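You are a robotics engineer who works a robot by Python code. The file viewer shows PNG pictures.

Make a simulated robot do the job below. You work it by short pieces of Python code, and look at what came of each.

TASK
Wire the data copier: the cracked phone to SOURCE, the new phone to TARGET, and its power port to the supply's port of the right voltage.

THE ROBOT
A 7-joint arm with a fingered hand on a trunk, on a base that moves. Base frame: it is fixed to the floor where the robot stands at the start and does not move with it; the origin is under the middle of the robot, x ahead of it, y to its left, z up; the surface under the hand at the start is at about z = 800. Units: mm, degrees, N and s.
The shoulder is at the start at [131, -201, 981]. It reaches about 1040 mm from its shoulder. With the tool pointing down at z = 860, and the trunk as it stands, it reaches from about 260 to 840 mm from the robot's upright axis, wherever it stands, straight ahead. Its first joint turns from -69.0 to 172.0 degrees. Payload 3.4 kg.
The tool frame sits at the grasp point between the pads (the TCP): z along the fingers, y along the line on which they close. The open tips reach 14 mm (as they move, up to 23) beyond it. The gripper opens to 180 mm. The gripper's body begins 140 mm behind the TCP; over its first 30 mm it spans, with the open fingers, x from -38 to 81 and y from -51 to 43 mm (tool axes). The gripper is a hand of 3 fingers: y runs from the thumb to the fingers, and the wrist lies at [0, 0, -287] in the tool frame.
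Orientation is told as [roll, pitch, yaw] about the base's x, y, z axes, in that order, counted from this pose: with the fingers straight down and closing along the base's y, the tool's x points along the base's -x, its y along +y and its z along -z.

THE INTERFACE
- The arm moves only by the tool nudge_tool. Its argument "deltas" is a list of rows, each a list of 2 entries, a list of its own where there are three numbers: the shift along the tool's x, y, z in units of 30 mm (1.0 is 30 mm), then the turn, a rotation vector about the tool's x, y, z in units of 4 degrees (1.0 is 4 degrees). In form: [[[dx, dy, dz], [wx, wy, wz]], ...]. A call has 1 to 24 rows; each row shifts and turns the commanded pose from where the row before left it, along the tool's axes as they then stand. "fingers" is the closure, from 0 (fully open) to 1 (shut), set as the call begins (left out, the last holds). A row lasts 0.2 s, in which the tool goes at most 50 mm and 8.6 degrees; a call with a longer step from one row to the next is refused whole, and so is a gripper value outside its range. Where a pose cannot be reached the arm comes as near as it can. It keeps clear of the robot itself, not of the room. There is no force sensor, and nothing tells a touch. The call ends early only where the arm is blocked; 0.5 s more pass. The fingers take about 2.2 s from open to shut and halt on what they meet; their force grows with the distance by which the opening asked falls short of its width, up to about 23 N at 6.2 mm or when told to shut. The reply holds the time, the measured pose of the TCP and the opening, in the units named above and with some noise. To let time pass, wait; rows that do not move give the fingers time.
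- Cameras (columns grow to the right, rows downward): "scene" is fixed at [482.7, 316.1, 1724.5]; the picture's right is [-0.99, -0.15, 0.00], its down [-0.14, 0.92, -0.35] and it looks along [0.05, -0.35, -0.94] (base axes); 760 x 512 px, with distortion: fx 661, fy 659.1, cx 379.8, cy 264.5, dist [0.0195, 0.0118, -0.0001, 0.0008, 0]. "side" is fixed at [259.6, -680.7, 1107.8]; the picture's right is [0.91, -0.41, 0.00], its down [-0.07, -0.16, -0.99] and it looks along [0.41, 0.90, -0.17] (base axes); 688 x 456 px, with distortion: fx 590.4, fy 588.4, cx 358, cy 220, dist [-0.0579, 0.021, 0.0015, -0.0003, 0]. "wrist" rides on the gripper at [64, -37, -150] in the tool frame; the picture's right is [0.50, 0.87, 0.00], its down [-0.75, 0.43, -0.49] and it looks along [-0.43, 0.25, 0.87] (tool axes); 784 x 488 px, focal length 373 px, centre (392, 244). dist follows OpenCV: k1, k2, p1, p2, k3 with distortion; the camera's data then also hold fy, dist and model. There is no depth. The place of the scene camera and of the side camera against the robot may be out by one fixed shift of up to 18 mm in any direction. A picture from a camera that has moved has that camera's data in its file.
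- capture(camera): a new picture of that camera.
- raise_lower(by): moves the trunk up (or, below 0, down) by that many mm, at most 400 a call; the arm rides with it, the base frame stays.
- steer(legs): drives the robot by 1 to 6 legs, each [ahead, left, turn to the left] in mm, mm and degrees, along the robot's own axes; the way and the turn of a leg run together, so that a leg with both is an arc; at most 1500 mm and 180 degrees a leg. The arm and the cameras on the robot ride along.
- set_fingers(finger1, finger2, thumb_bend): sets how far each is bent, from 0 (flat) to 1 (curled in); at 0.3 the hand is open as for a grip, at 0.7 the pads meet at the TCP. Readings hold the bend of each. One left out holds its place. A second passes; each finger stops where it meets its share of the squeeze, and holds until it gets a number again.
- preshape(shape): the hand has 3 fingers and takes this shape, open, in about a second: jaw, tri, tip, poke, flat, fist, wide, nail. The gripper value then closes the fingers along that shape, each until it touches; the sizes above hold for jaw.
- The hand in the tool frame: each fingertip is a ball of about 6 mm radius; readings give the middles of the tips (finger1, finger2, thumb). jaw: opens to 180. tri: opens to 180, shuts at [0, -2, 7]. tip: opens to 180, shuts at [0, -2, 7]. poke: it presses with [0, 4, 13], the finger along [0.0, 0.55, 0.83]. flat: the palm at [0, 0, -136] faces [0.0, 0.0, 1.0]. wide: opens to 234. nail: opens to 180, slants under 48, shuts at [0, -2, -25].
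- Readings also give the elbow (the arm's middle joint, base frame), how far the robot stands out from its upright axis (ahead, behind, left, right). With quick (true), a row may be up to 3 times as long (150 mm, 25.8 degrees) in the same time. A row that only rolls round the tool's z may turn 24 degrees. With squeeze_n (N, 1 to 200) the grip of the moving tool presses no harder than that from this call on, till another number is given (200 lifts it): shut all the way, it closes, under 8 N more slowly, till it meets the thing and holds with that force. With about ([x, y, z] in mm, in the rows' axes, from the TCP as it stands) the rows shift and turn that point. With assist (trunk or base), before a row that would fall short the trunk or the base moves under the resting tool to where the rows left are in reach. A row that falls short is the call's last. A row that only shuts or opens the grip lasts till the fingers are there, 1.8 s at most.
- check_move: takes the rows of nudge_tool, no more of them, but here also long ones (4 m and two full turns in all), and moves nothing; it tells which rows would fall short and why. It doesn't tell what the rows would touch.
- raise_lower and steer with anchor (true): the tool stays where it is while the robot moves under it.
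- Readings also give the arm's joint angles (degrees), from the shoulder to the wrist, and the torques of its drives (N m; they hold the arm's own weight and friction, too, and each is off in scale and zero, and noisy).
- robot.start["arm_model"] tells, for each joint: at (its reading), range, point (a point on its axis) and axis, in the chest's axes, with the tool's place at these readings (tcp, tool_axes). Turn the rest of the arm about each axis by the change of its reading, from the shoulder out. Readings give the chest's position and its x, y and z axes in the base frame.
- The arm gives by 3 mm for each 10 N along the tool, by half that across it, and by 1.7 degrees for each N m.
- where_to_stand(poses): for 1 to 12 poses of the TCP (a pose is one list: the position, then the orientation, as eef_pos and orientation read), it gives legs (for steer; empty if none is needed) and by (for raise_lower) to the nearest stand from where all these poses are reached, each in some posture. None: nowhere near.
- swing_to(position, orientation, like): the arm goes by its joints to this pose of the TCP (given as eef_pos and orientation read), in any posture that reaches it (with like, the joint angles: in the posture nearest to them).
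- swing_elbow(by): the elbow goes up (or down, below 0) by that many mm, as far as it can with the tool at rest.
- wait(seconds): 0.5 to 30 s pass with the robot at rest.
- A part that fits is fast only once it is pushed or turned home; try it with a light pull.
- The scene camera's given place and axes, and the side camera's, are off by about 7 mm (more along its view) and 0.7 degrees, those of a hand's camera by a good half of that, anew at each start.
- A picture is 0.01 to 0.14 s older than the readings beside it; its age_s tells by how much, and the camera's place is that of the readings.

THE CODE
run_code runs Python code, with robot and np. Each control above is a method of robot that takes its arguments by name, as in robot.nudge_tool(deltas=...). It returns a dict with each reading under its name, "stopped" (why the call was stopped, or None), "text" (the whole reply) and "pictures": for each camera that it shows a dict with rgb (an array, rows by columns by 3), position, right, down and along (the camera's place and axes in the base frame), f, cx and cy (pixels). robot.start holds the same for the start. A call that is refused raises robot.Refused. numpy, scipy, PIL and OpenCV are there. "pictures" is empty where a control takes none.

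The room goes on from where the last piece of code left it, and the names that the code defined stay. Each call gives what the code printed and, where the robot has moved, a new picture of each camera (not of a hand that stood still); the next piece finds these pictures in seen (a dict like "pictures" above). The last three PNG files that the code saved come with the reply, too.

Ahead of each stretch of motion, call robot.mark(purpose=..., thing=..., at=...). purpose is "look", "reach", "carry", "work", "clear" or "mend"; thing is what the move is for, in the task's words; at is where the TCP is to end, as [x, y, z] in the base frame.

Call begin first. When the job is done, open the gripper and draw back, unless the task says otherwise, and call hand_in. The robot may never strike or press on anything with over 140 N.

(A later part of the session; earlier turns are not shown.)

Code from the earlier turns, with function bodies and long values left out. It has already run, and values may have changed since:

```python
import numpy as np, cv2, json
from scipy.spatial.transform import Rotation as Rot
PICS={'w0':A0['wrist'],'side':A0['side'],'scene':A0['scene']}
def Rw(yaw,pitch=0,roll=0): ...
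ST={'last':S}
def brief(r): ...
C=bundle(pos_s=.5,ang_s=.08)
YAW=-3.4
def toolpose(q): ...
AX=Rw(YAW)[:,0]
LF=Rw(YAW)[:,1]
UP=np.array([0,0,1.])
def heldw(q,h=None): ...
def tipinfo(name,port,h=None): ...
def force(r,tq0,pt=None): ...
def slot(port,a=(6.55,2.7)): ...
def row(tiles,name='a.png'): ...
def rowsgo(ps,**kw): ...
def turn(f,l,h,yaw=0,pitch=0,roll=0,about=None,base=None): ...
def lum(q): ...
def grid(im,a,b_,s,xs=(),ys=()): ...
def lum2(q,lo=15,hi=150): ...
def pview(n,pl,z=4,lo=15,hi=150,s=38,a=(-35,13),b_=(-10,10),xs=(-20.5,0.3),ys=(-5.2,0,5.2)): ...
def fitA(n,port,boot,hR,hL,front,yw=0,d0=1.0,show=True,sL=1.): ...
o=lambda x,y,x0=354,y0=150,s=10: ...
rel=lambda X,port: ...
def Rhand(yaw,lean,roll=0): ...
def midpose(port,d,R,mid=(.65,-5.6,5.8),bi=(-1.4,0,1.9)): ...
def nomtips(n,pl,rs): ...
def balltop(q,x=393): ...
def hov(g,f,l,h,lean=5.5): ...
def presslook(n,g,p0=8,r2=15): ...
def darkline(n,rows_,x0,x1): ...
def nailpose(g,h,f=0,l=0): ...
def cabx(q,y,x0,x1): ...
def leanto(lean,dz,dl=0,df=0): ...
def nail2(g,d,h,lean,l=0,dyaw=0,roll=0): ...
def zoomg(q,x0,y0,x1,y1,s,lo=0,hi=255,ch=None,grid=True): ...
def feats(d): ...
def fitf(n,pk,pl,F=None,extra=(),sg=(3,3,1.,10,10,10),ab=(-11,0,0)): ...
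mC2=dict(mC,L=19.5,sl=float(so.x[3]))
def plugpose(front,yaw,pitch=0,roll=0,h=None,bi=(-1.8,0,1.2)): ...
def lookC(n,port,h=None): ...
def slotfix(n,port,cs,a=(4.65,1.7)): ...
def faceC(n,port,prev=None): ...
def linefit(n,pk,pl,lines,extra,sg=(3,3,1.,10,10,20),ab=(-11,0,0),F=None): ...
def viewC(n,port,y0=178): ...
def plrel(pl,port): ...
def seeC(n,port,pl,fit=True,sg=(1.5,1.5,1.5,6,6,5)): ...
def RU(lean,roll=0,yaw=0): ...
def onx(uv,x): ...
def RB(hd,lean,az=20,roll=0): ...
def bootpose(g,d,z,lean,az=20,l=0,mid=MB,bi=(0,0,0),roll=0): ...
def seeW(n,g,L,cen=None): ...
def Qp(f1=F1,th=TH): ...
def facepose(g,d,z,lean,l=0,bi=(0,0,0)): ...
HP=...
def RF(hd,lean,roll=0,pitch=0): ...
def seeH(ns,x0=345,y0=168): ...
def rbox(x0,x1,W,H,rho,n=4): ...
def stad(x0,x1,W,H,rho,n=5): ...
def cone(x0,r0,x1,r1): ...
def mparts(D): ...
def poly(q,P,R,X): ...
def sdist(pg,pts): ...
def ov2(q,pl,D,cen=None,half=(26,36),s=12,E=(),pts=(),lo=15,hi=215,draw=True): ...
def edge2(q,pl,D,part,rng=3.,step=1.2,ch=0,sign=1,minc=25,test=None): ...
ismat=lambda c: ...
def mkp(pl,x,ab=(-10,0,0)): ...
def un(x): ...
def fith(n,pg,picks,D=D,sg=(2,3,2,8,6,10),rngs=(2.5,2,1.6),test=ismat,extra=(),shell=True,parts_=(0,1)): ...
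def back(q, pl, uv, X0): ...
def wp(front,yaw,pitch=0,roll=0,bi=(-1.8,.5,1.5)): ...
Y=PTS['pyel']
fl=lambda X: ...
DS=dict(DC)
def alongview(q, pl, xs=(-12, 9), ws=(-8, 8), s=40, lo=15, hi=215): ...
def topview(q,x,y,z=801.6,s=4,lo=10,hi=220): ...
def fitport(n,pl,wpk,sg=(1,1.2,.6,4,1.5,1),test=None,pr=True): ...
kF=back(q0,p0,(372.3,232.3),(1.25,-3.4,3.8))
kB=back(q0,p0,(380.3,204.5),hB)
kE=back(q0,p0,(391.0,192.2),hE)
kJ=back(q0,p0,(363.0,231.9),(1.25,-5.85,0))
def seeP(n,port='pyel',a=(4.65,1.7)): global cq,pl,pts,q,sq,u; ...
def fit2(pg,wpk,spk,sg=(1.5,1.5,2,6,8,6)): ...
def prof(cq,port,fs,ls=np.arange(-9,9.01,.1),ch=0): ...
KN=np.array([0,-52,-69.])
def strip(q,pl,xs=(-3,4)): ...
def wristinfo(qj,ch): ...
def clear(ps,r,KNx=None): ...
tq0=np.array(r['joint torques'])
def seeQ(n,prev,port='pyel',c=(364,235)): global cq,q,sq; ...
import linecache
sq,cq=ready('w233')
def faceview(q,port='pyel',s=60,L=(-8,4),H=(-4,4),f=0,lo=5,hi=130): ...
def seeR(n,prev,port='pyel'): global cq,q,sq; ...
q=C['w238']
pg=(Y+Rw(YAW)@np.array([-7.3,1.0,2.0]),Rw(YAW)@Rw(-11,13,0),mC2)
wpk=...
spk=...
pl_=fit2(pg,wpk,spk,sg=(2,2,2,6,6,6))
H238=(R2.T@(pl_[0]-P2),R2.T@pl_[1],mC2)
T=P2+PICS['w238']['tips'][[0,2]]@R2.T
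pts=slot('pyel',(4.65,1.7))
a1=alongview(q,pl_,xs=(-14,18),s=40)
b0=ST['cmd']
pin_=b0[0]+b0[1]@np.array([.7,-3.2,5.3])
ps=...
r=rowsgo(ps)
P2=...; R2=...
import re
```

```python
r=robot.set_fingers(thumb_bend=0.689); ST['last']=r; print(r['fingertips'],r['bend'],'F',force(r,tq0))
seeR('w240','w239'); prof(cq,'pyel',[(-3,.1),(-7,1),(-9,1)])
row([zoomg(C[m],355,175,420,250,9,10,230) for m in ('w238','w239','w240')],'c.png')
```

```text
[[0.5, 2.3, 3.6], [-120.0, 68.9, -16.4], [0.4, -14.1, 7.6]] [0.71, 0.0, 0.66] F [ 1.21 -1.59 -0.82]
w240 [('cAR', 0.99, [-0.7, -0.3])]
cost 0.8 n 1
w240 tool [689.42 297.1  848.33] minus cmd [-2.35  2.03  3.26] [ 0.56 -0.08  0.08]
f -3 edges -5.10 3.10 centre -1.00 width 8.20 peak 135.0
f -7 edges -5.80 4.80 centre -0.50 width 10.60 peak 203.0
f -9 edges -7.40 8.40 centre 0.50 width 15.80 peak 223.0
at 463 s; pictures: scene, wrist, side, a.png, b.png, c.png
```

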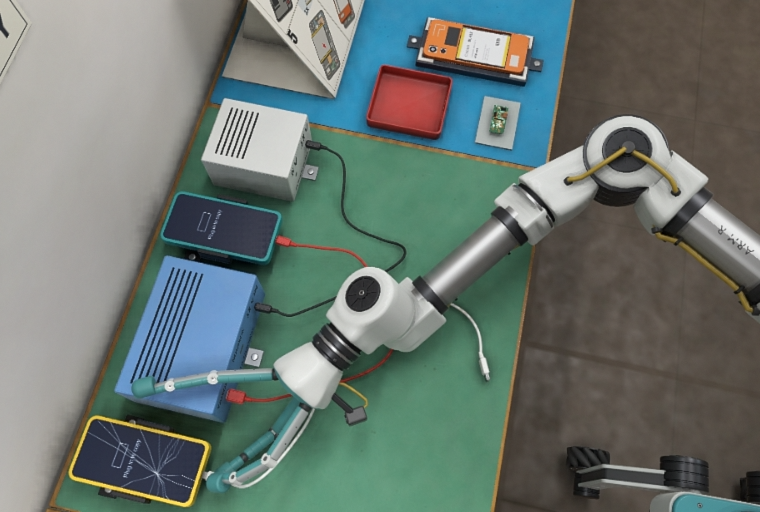

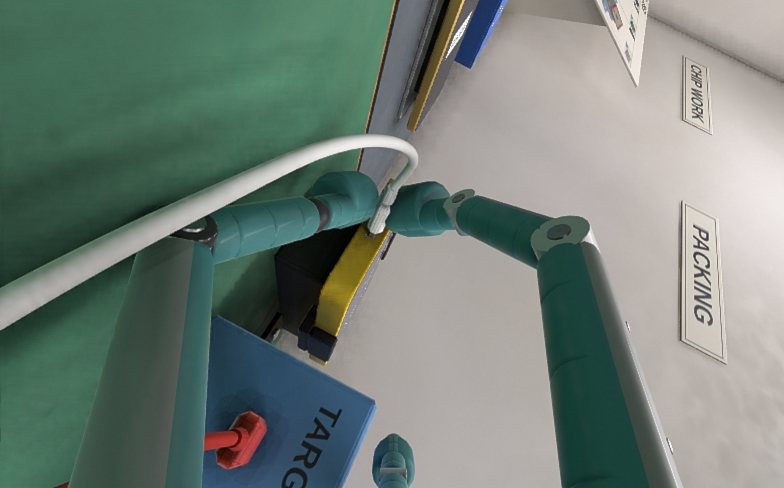

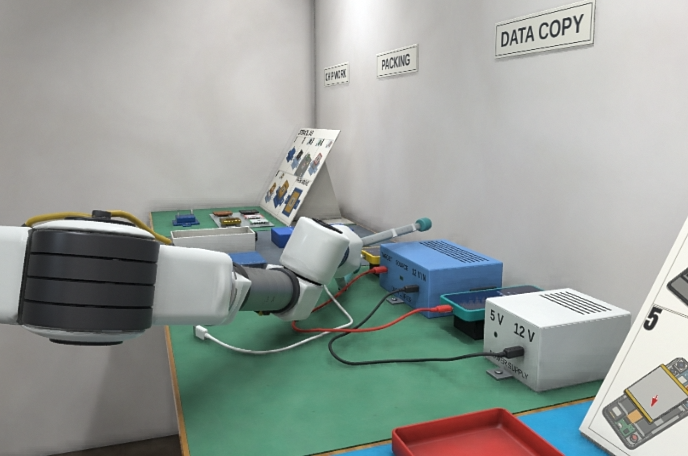

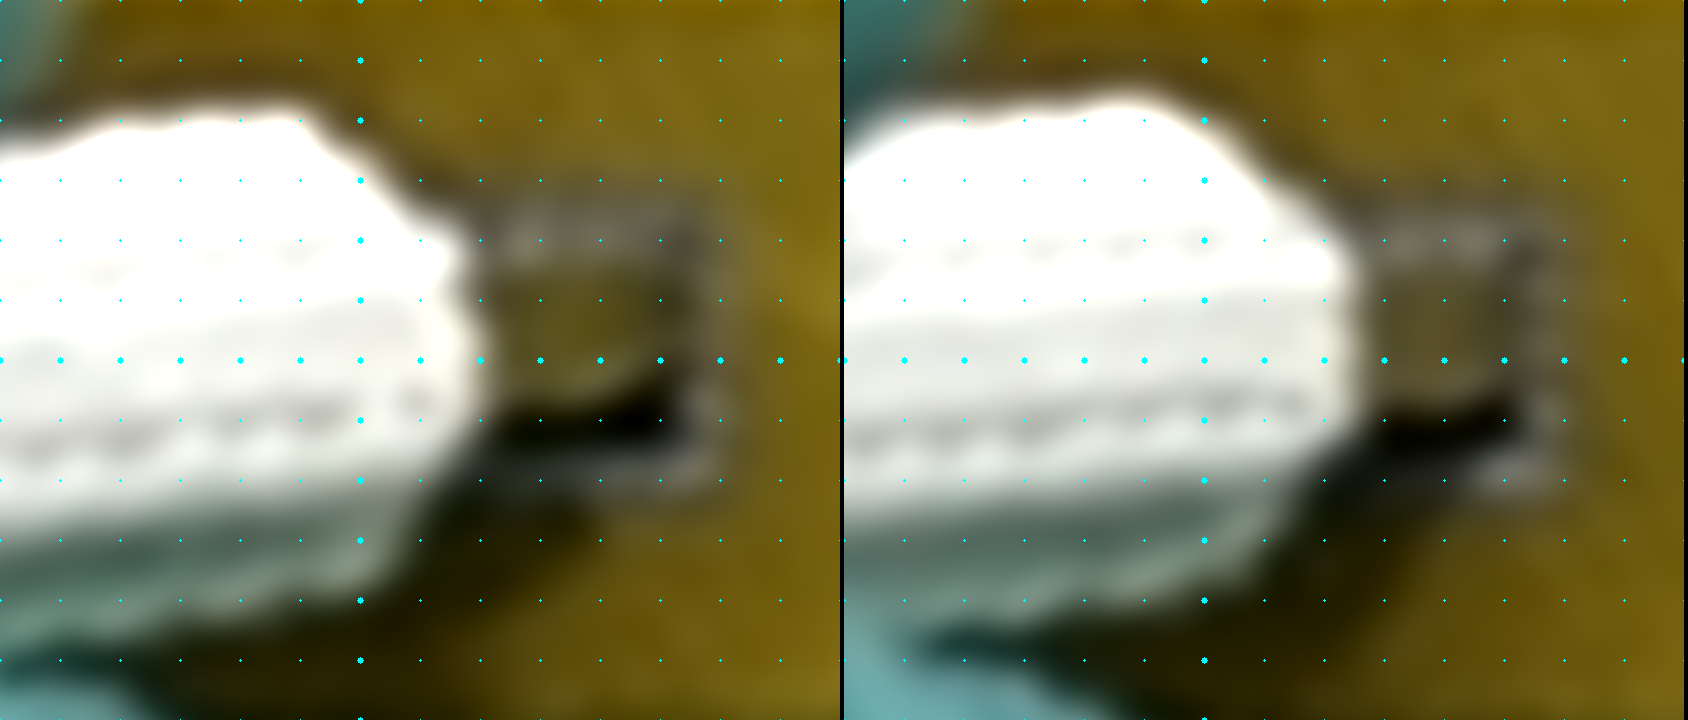

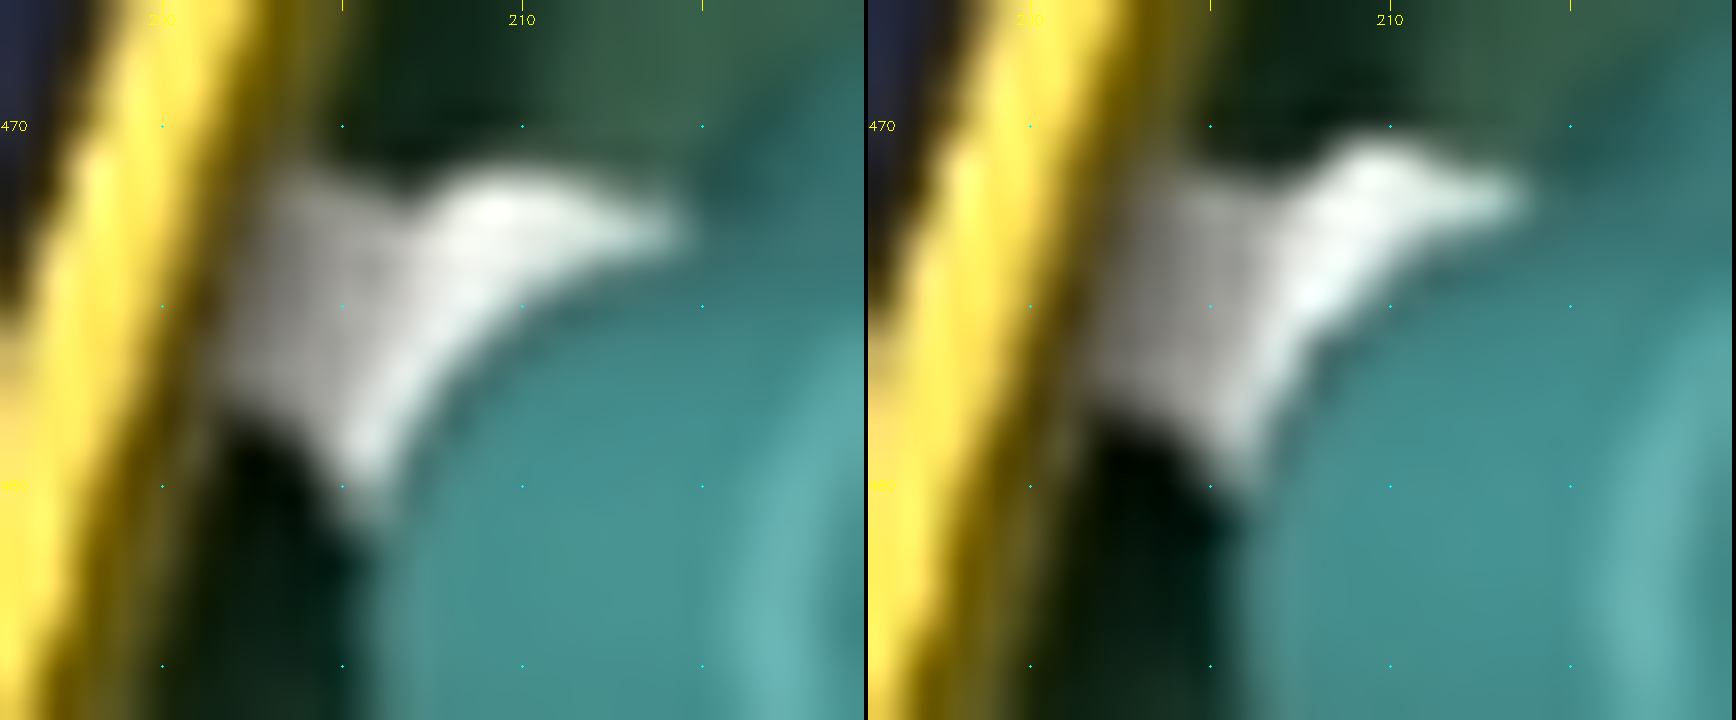

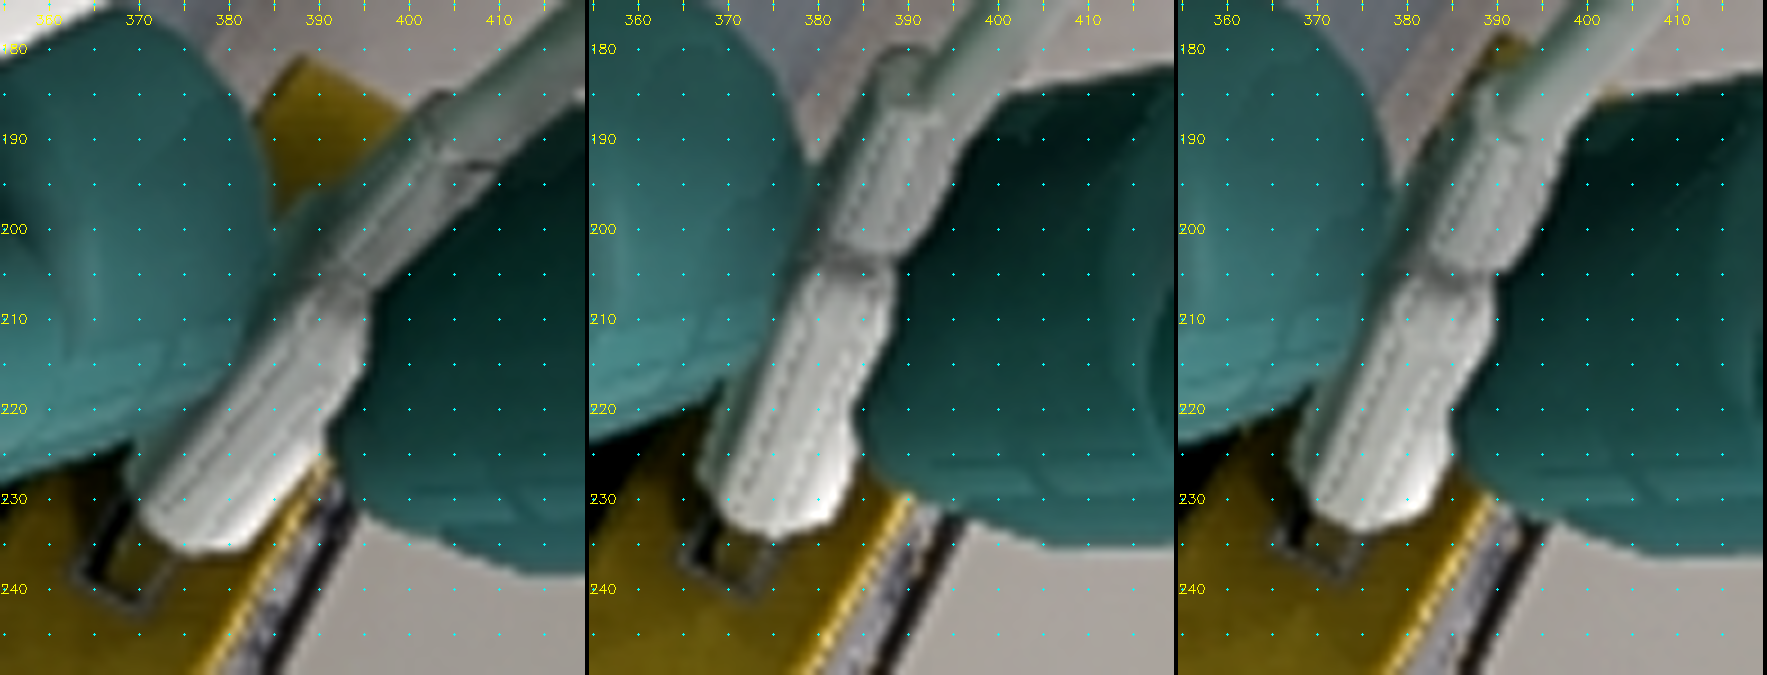

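```python
b0=ST['cmd']; pin_=b0[0]+b0[1]@np.array([.7,-6,5.6])
ps=[turn(-.8,0,0,pitch=.25,roll=-.3,about=pin_,base=b0),turn(-1.6,0,0,pitch=.45,roll=-.55,about=pin_,base=b0),turn(-1.7,0,0,pitch=.45,roll=-.55,about=pin_,base=b0)]
r=rowsgo(ps); brief(r); print('F',force(r,tq0))
seeR('w241','w240'); prof(cq,'pyel',[(-3,.1),(-7,1)])
row([zoomg(C[m],355,175,420,250,11,10,230) for m in ('w240','w241')],'c.png')
```

```text
{'stopped': None, 'clock': 464.4, 'eef_pos': [690.2, 295.6, 848.2], 'orientation': [75.0, 5.6, -36.6], 'bend': [0.71, 0.0, 0.69], 'fingertips': [[0.6, 2.6, 5.7], [-120.0, 68.9, -16.4], [0.2, -13.3, 9.5]], 'joint angles': [118.7, 43.0, -110.5, 92.0, 23.4, 7.1, 72.8], 'joint torques': [24.77, -0.48, 9.98, -2.59, -0.15, 0.07, -0.05], 'elbow': [241.5, -157.3, 972.3]}
F [ 0.7  -1.06  0.12]
w241 [('cAR', 0.98, [-1.2, -0.5])]
cost 2.0 n 1
w241 tool [689.01 296.41 848.47] minus cmd [-1.12  1.17  3.36] [ 0.52 -0.03  0.05]
f -3 edges -5.00 3.30 centre -0.85 width 8.30 peak 126.0
f -7 edges -5.80 4.30 centre -0.75 width 10.10 peak 196.0
at 465 s; pictures: scene, wrist, side, a.png, b.png, c.png
```

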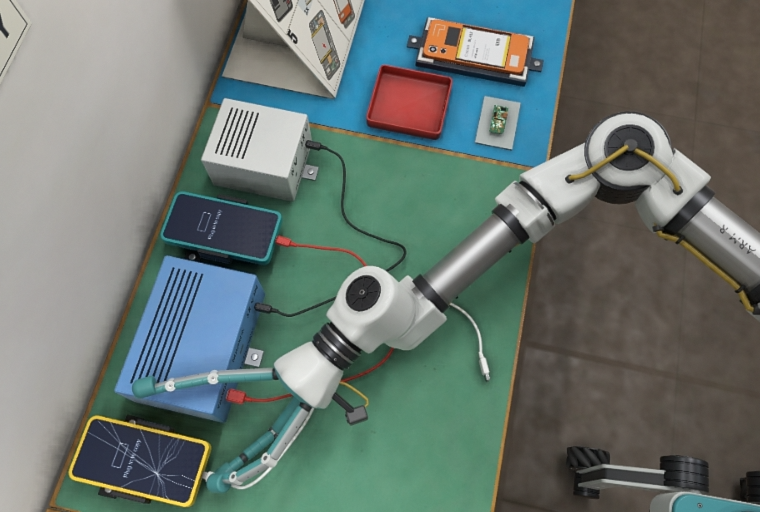

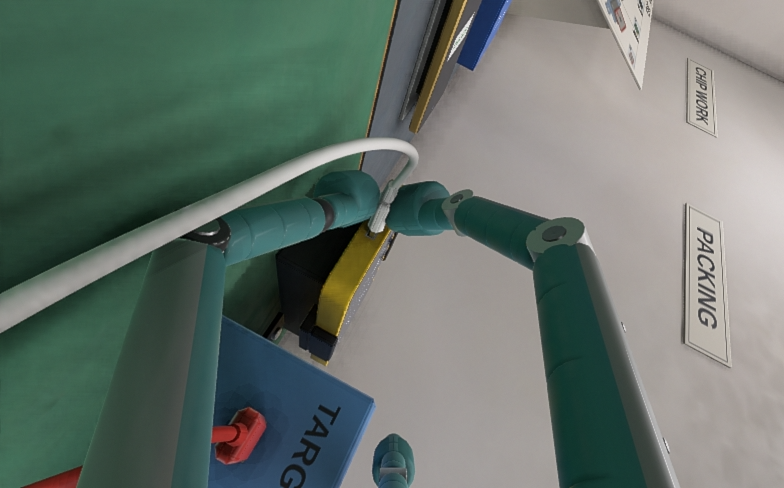

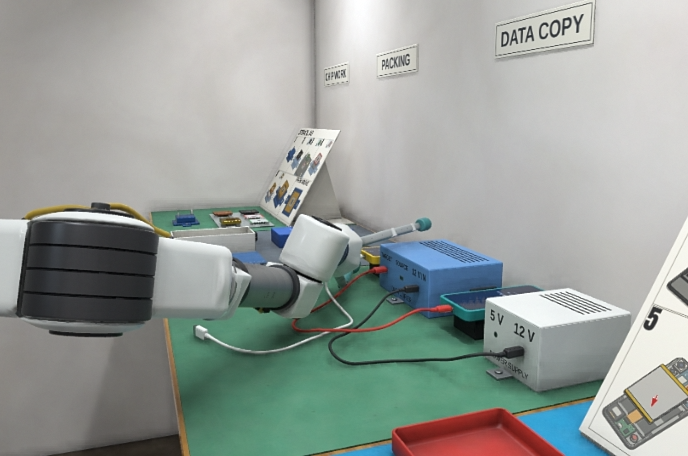

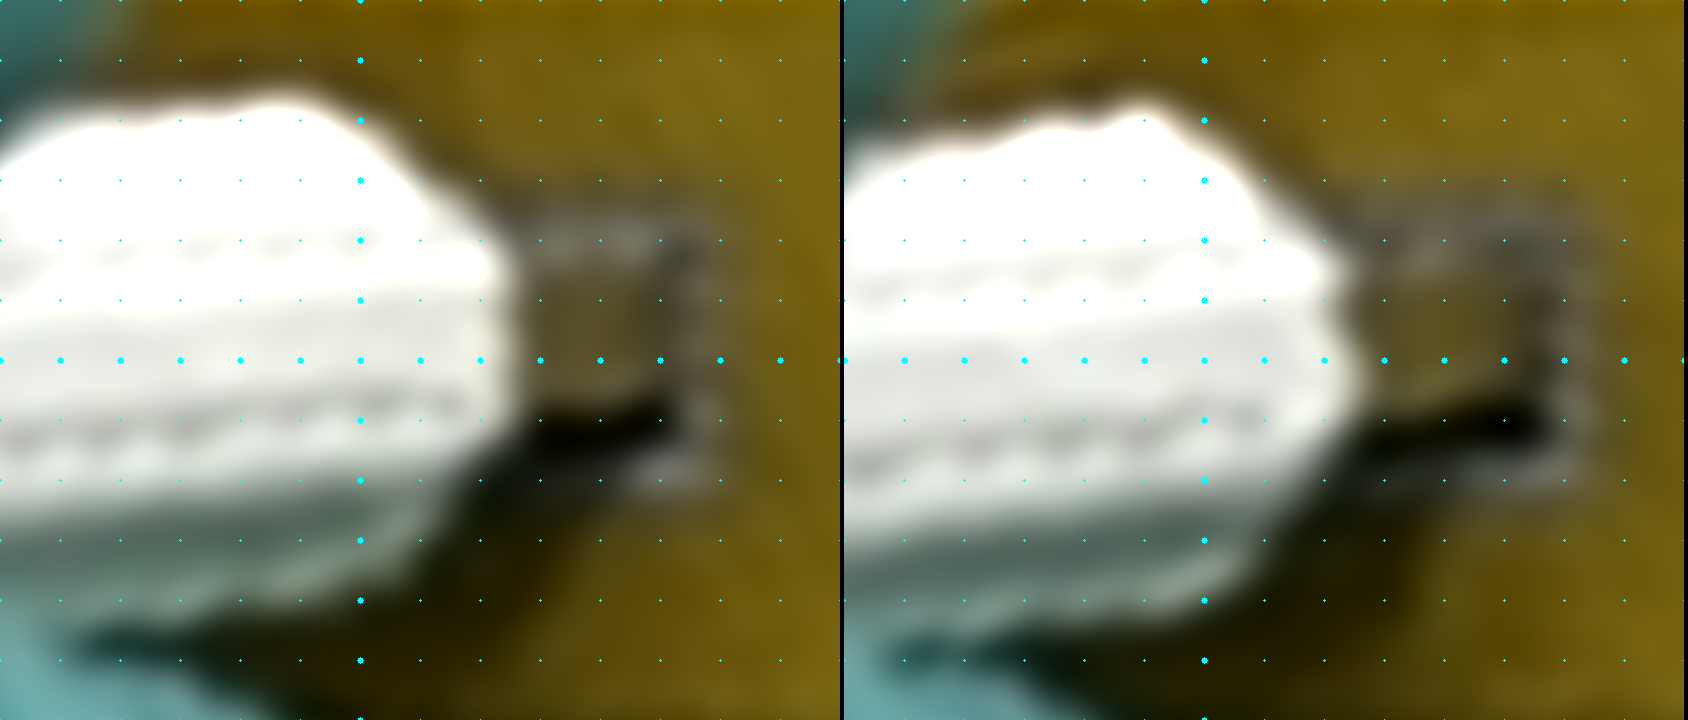

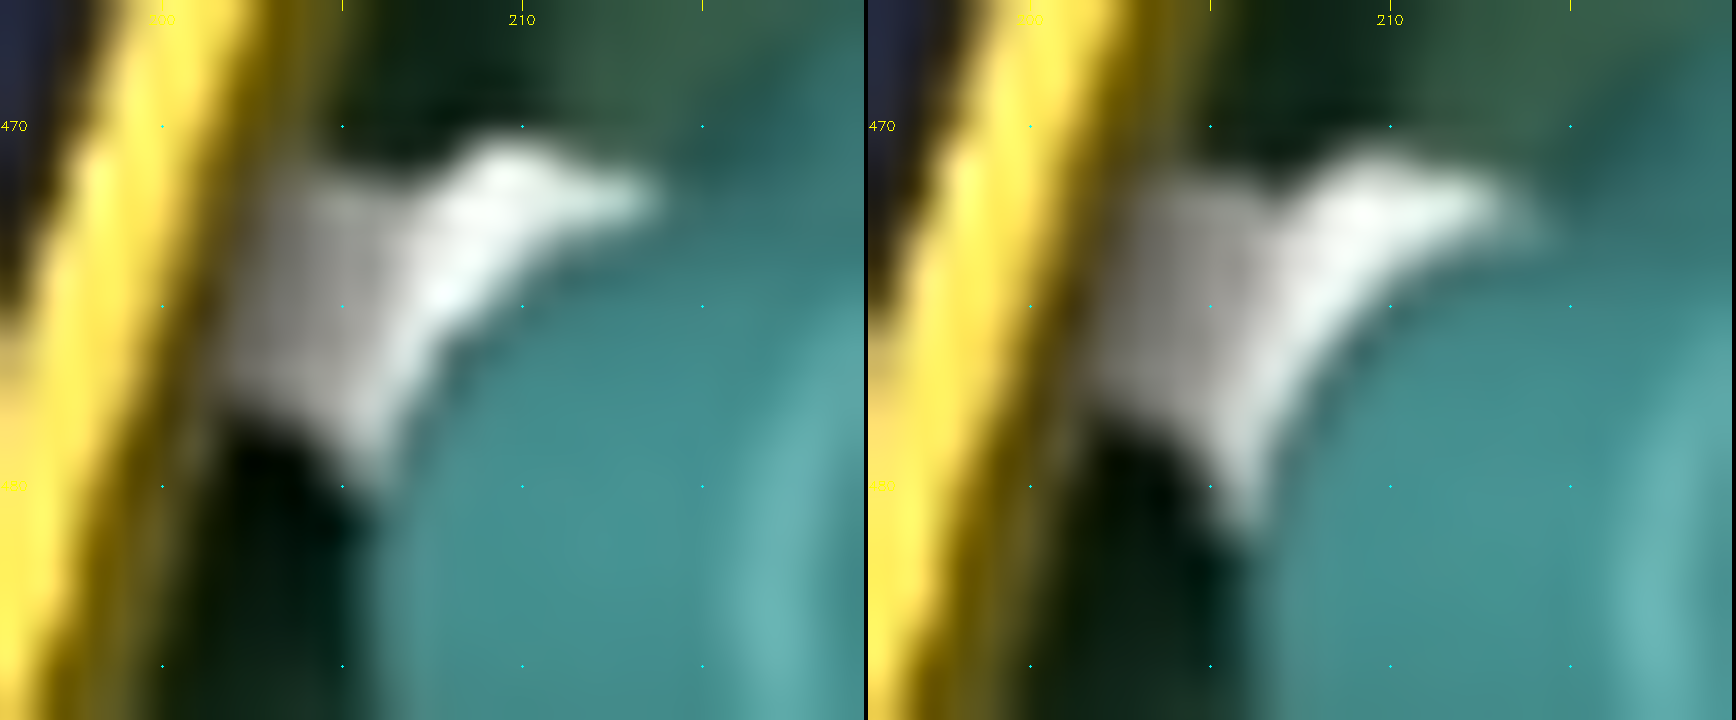

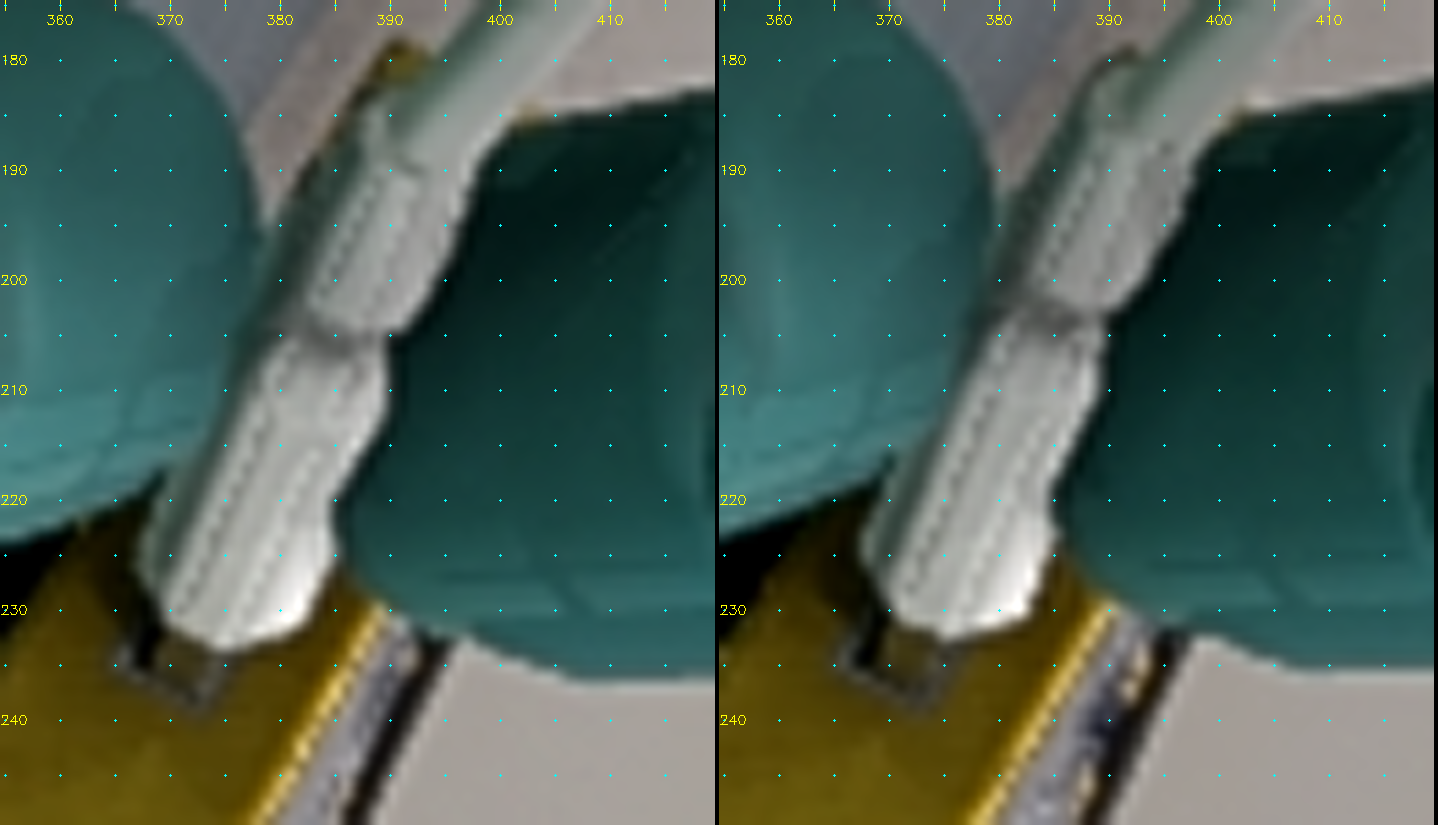

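```python
def spin(ds):
    P,R=ST['cmd']; ps=[(P+AX*d[1]+LF*d[2]+UP*d[3],R@Rot.from_euler('z',d[0],degrees=True).as_matrix()) for d in ds]
    return ps
P,R=ST['cmd']; tipT=R.T@(Y-(P+np.array([-1.1,1.2,3.4]))); p1,R1=spin([(1,0,0,0)])[0]; print(tipT,(R1@tipT-R@tipT)@Rw(YAW), np.degrees(Rot.from_matrix(Rw(YAW).T@R1@R.T@Rw(YAW)).as_rotvec()))
assert (R1@tipT-R@tipT)[2]<0
r=rowsgo(spin([(.7,-.3,0,0),(1.4,-.5,0,0),(2,-.5,0,0)])); brief(r); print('F',force(r,tq0))
seeR('w242','w241'); prof(cq,'pyel',[(-3,.1),(-7,1)])
row([zoomg(C[m],355,175,420,250,11,10,230) for m in ('w241','w242')],'c.png')
```

```text
[-14.76  -1.97  17.44] [-0.09 -0.02 -0.24] [ 0.51  0.82 -0.26]
{'stopped': None, 'clock': 465.5, 'eef_pos': [689.0, 294.3, 848.6], 'orientation': [74.6, 7.4, -37.3], 'bend': [0.71, 0.0, 0.68], 'fingertips': [[1.4, 2.9, 4.2], [-120.0, 68.9, -16.4], [-0.3, -12.0, 8.6]], 'joint angles': [119.5, 43.1, -111.2, 92.5, 24.3, 6.7, 74.3], 'joint torques': [24.5, -0.61, 9.85, -1.35, -0.3, 0.49, 0.01], 'elbow': [243.2, -157.2, 976.0]}
F [-1.79 -1.57  0.08]
w242 [('cAR', 0.98, [-1.1, -0.1])]
cost 1.5 n 1
w242 tool [687.82 295.82 848.83] minus cmd [-1.81  0.55  3.71] [ 0.2   0.14 -0.09]
f -3 edges -6.00 2.80 centre -1.60 width 8.80 peak 99.0
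f -7 edges -5.80 3.60 centre -1.10 width 9.40 peak 179.0
at 466 s; pictures: scene, wrist, side, a.png, b.png, c.png
```

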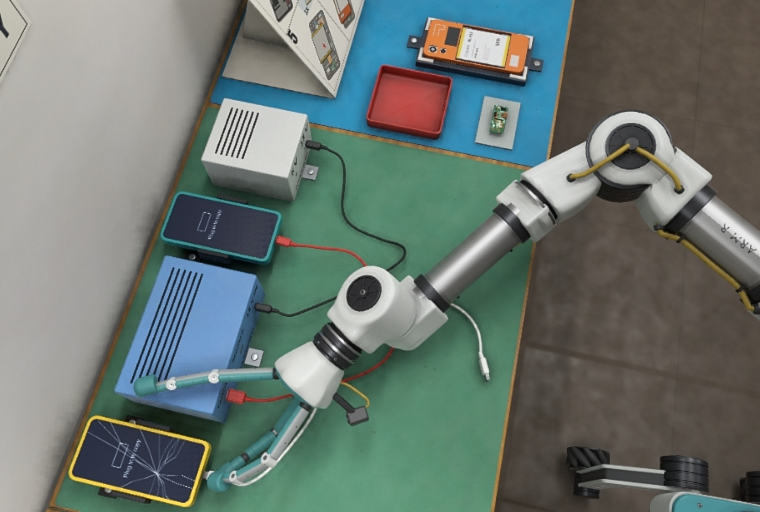

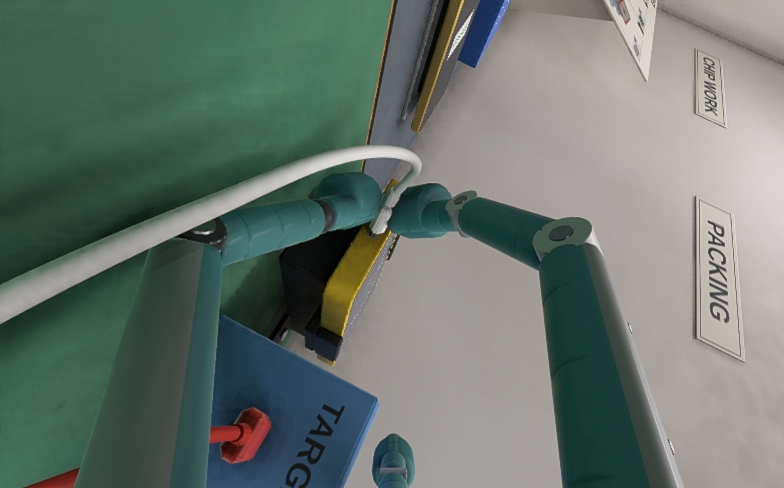

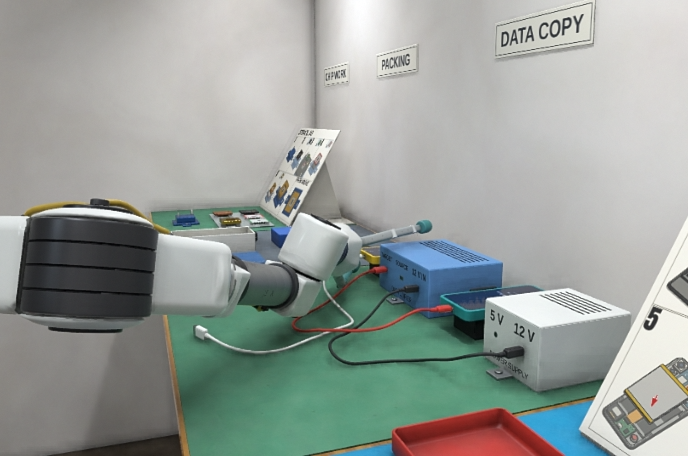

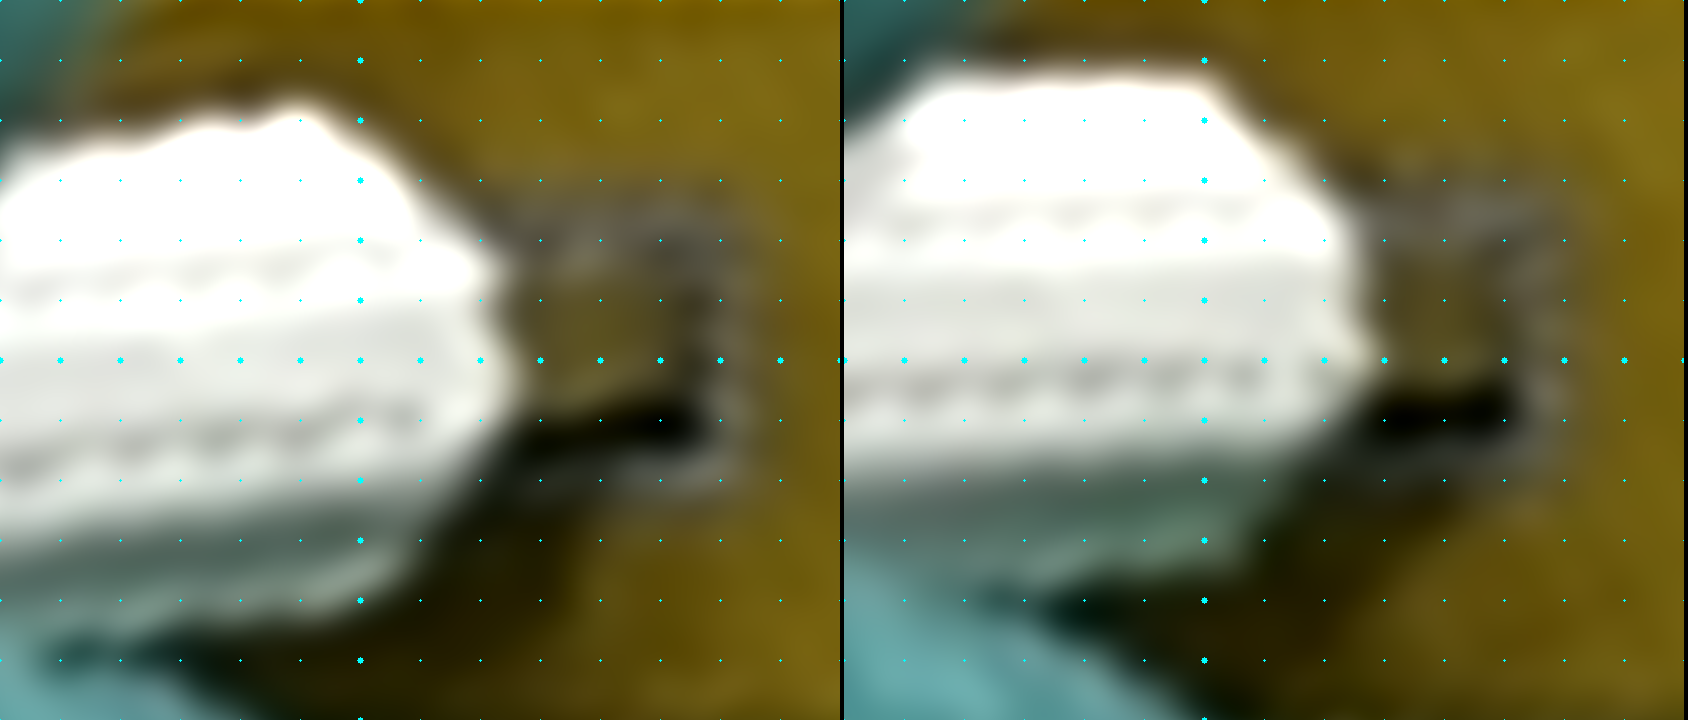

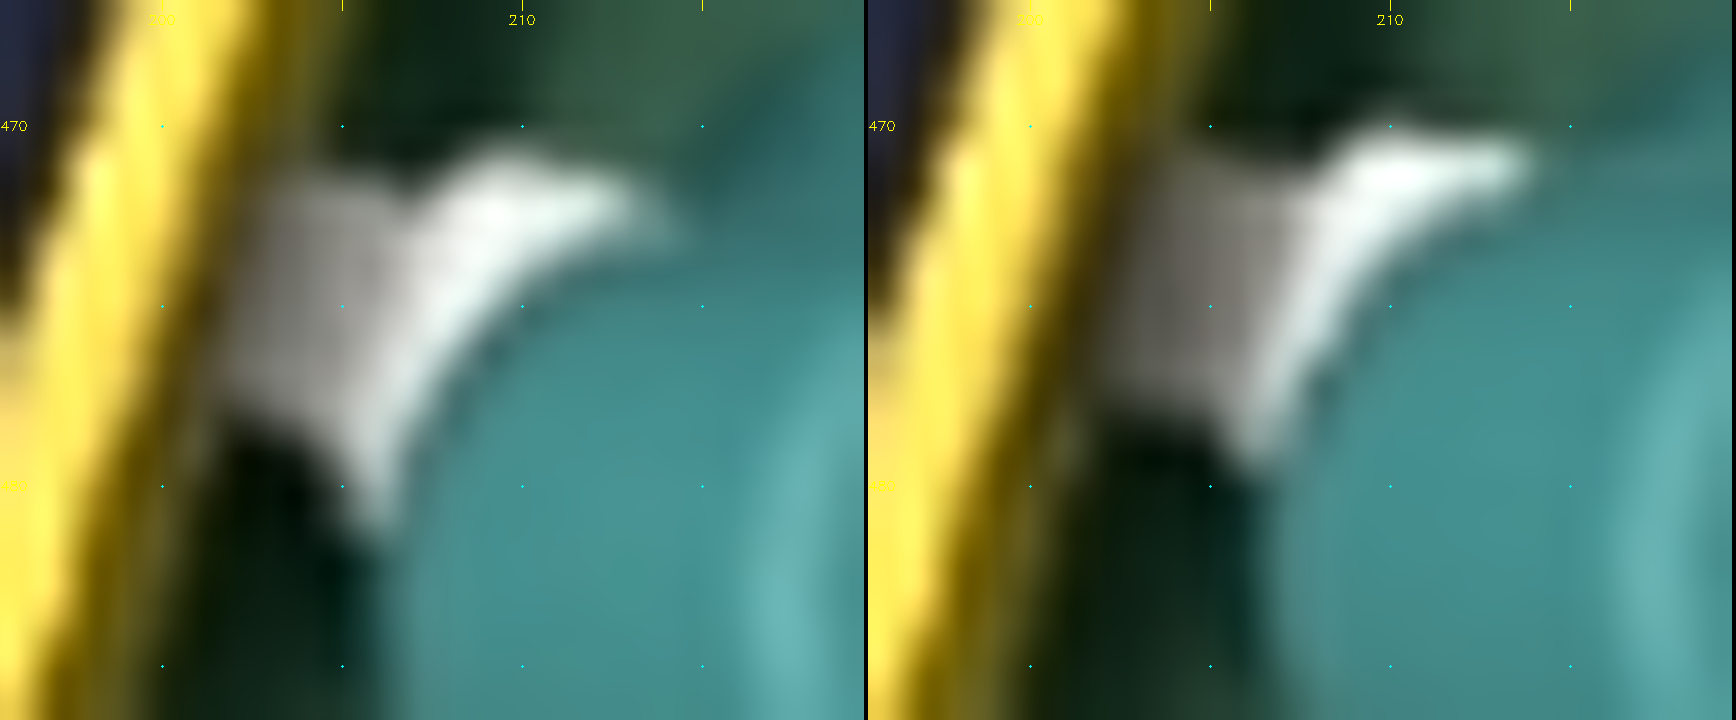

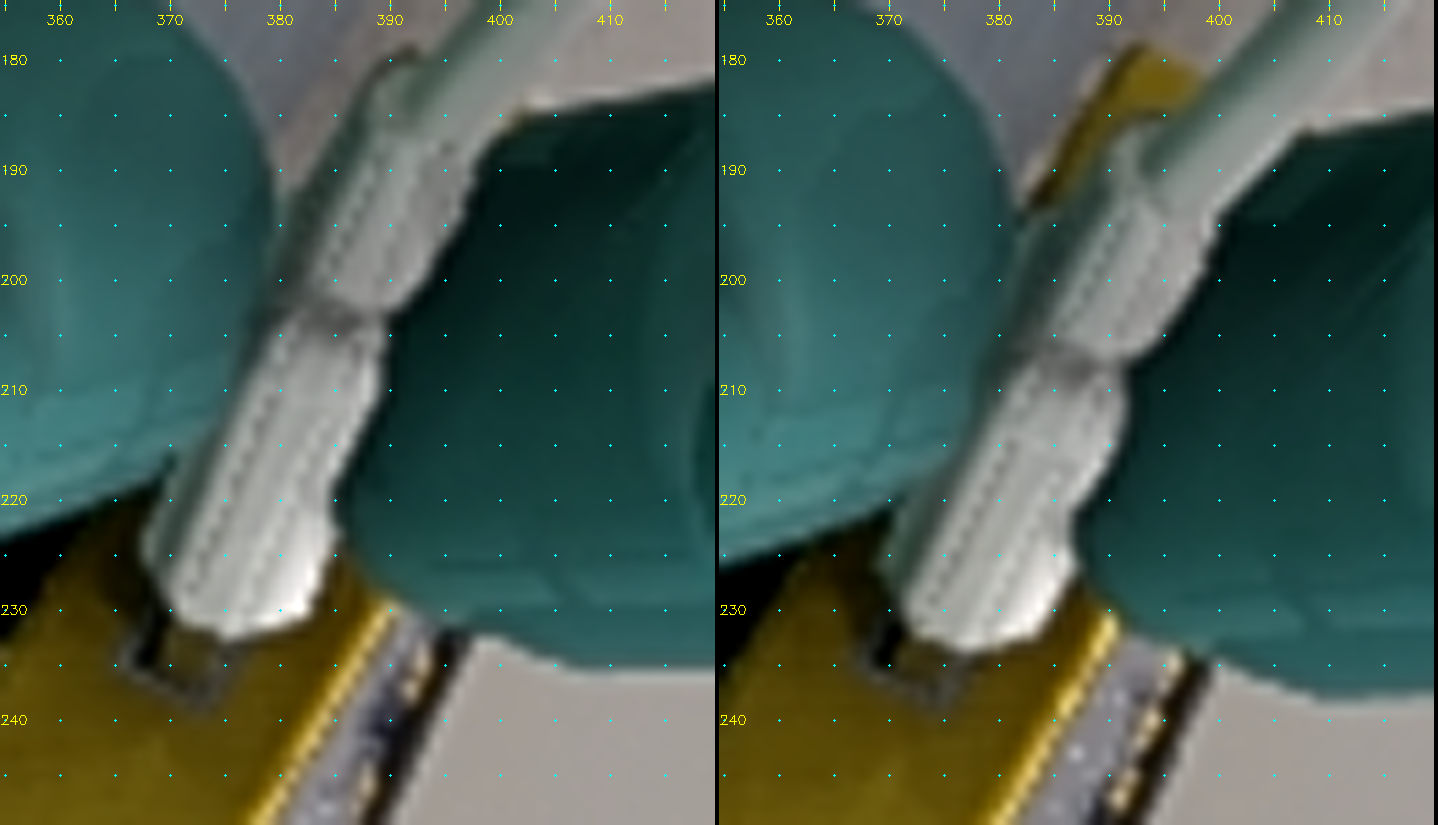

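```python
r=rowsgo(spin([(1,0,.3,-.1),(2,0.2,.6,-.2),(2,0.2,.6,-.2)])); brief(r); print('F',force(r,tq0))
seeR('w243','w242'); prof(cq,'pyel',[(-3,.1),(-4,.1),(-7,1)])
row([zoomg(C[m],355,175,420,250,11,10,230) for m in ('w242','w243')],'c.png')
```

```text
{'stopped': None, 'clock': 466.9, 'eef_pos': [688.9, 295.7, 847.5], 'orientation': [74.6, 9.1, -37.8], 'bend': [0.71, 0.0, 0.68], 'fingertips': [[1.4, 2.9, 4.2], [-120.0, 68.9, -16.4], [-0.3, -12.0, 8.6]], 'joint angles': [119.2, 42.9, -111.0, 92.4, 25.1, 6.5, 75.1], 'joint torques': [23.3, -0.82, 10.33, -2.61, -0.26, -0.04, -0.07], 'elbow': [243.8, -156.5, 975.9]}
F [ 1.74  0.2  -0.54]
w243 [('cAR', 0.99, [-1.2, -1.3])]
cost 3.4 n 1
w243 tool [688.53 296.75 847.93] minus cmd [-1.33  0.9   3.02] [ 0.12 -0.16 -0.11]
f -3 edges -5.30 3.00 centre -1.15 width 8.30 peak 99.0
f -4 edges -5.30 3.10 centre -1.10 width 8.40 peak 116.0
f -7 edges -5.70 3.70 centre -1.00 width 9.40 peak 167.0
at 467 s; pictures: scene, wrist, side, a.png, b.png, c.png
```

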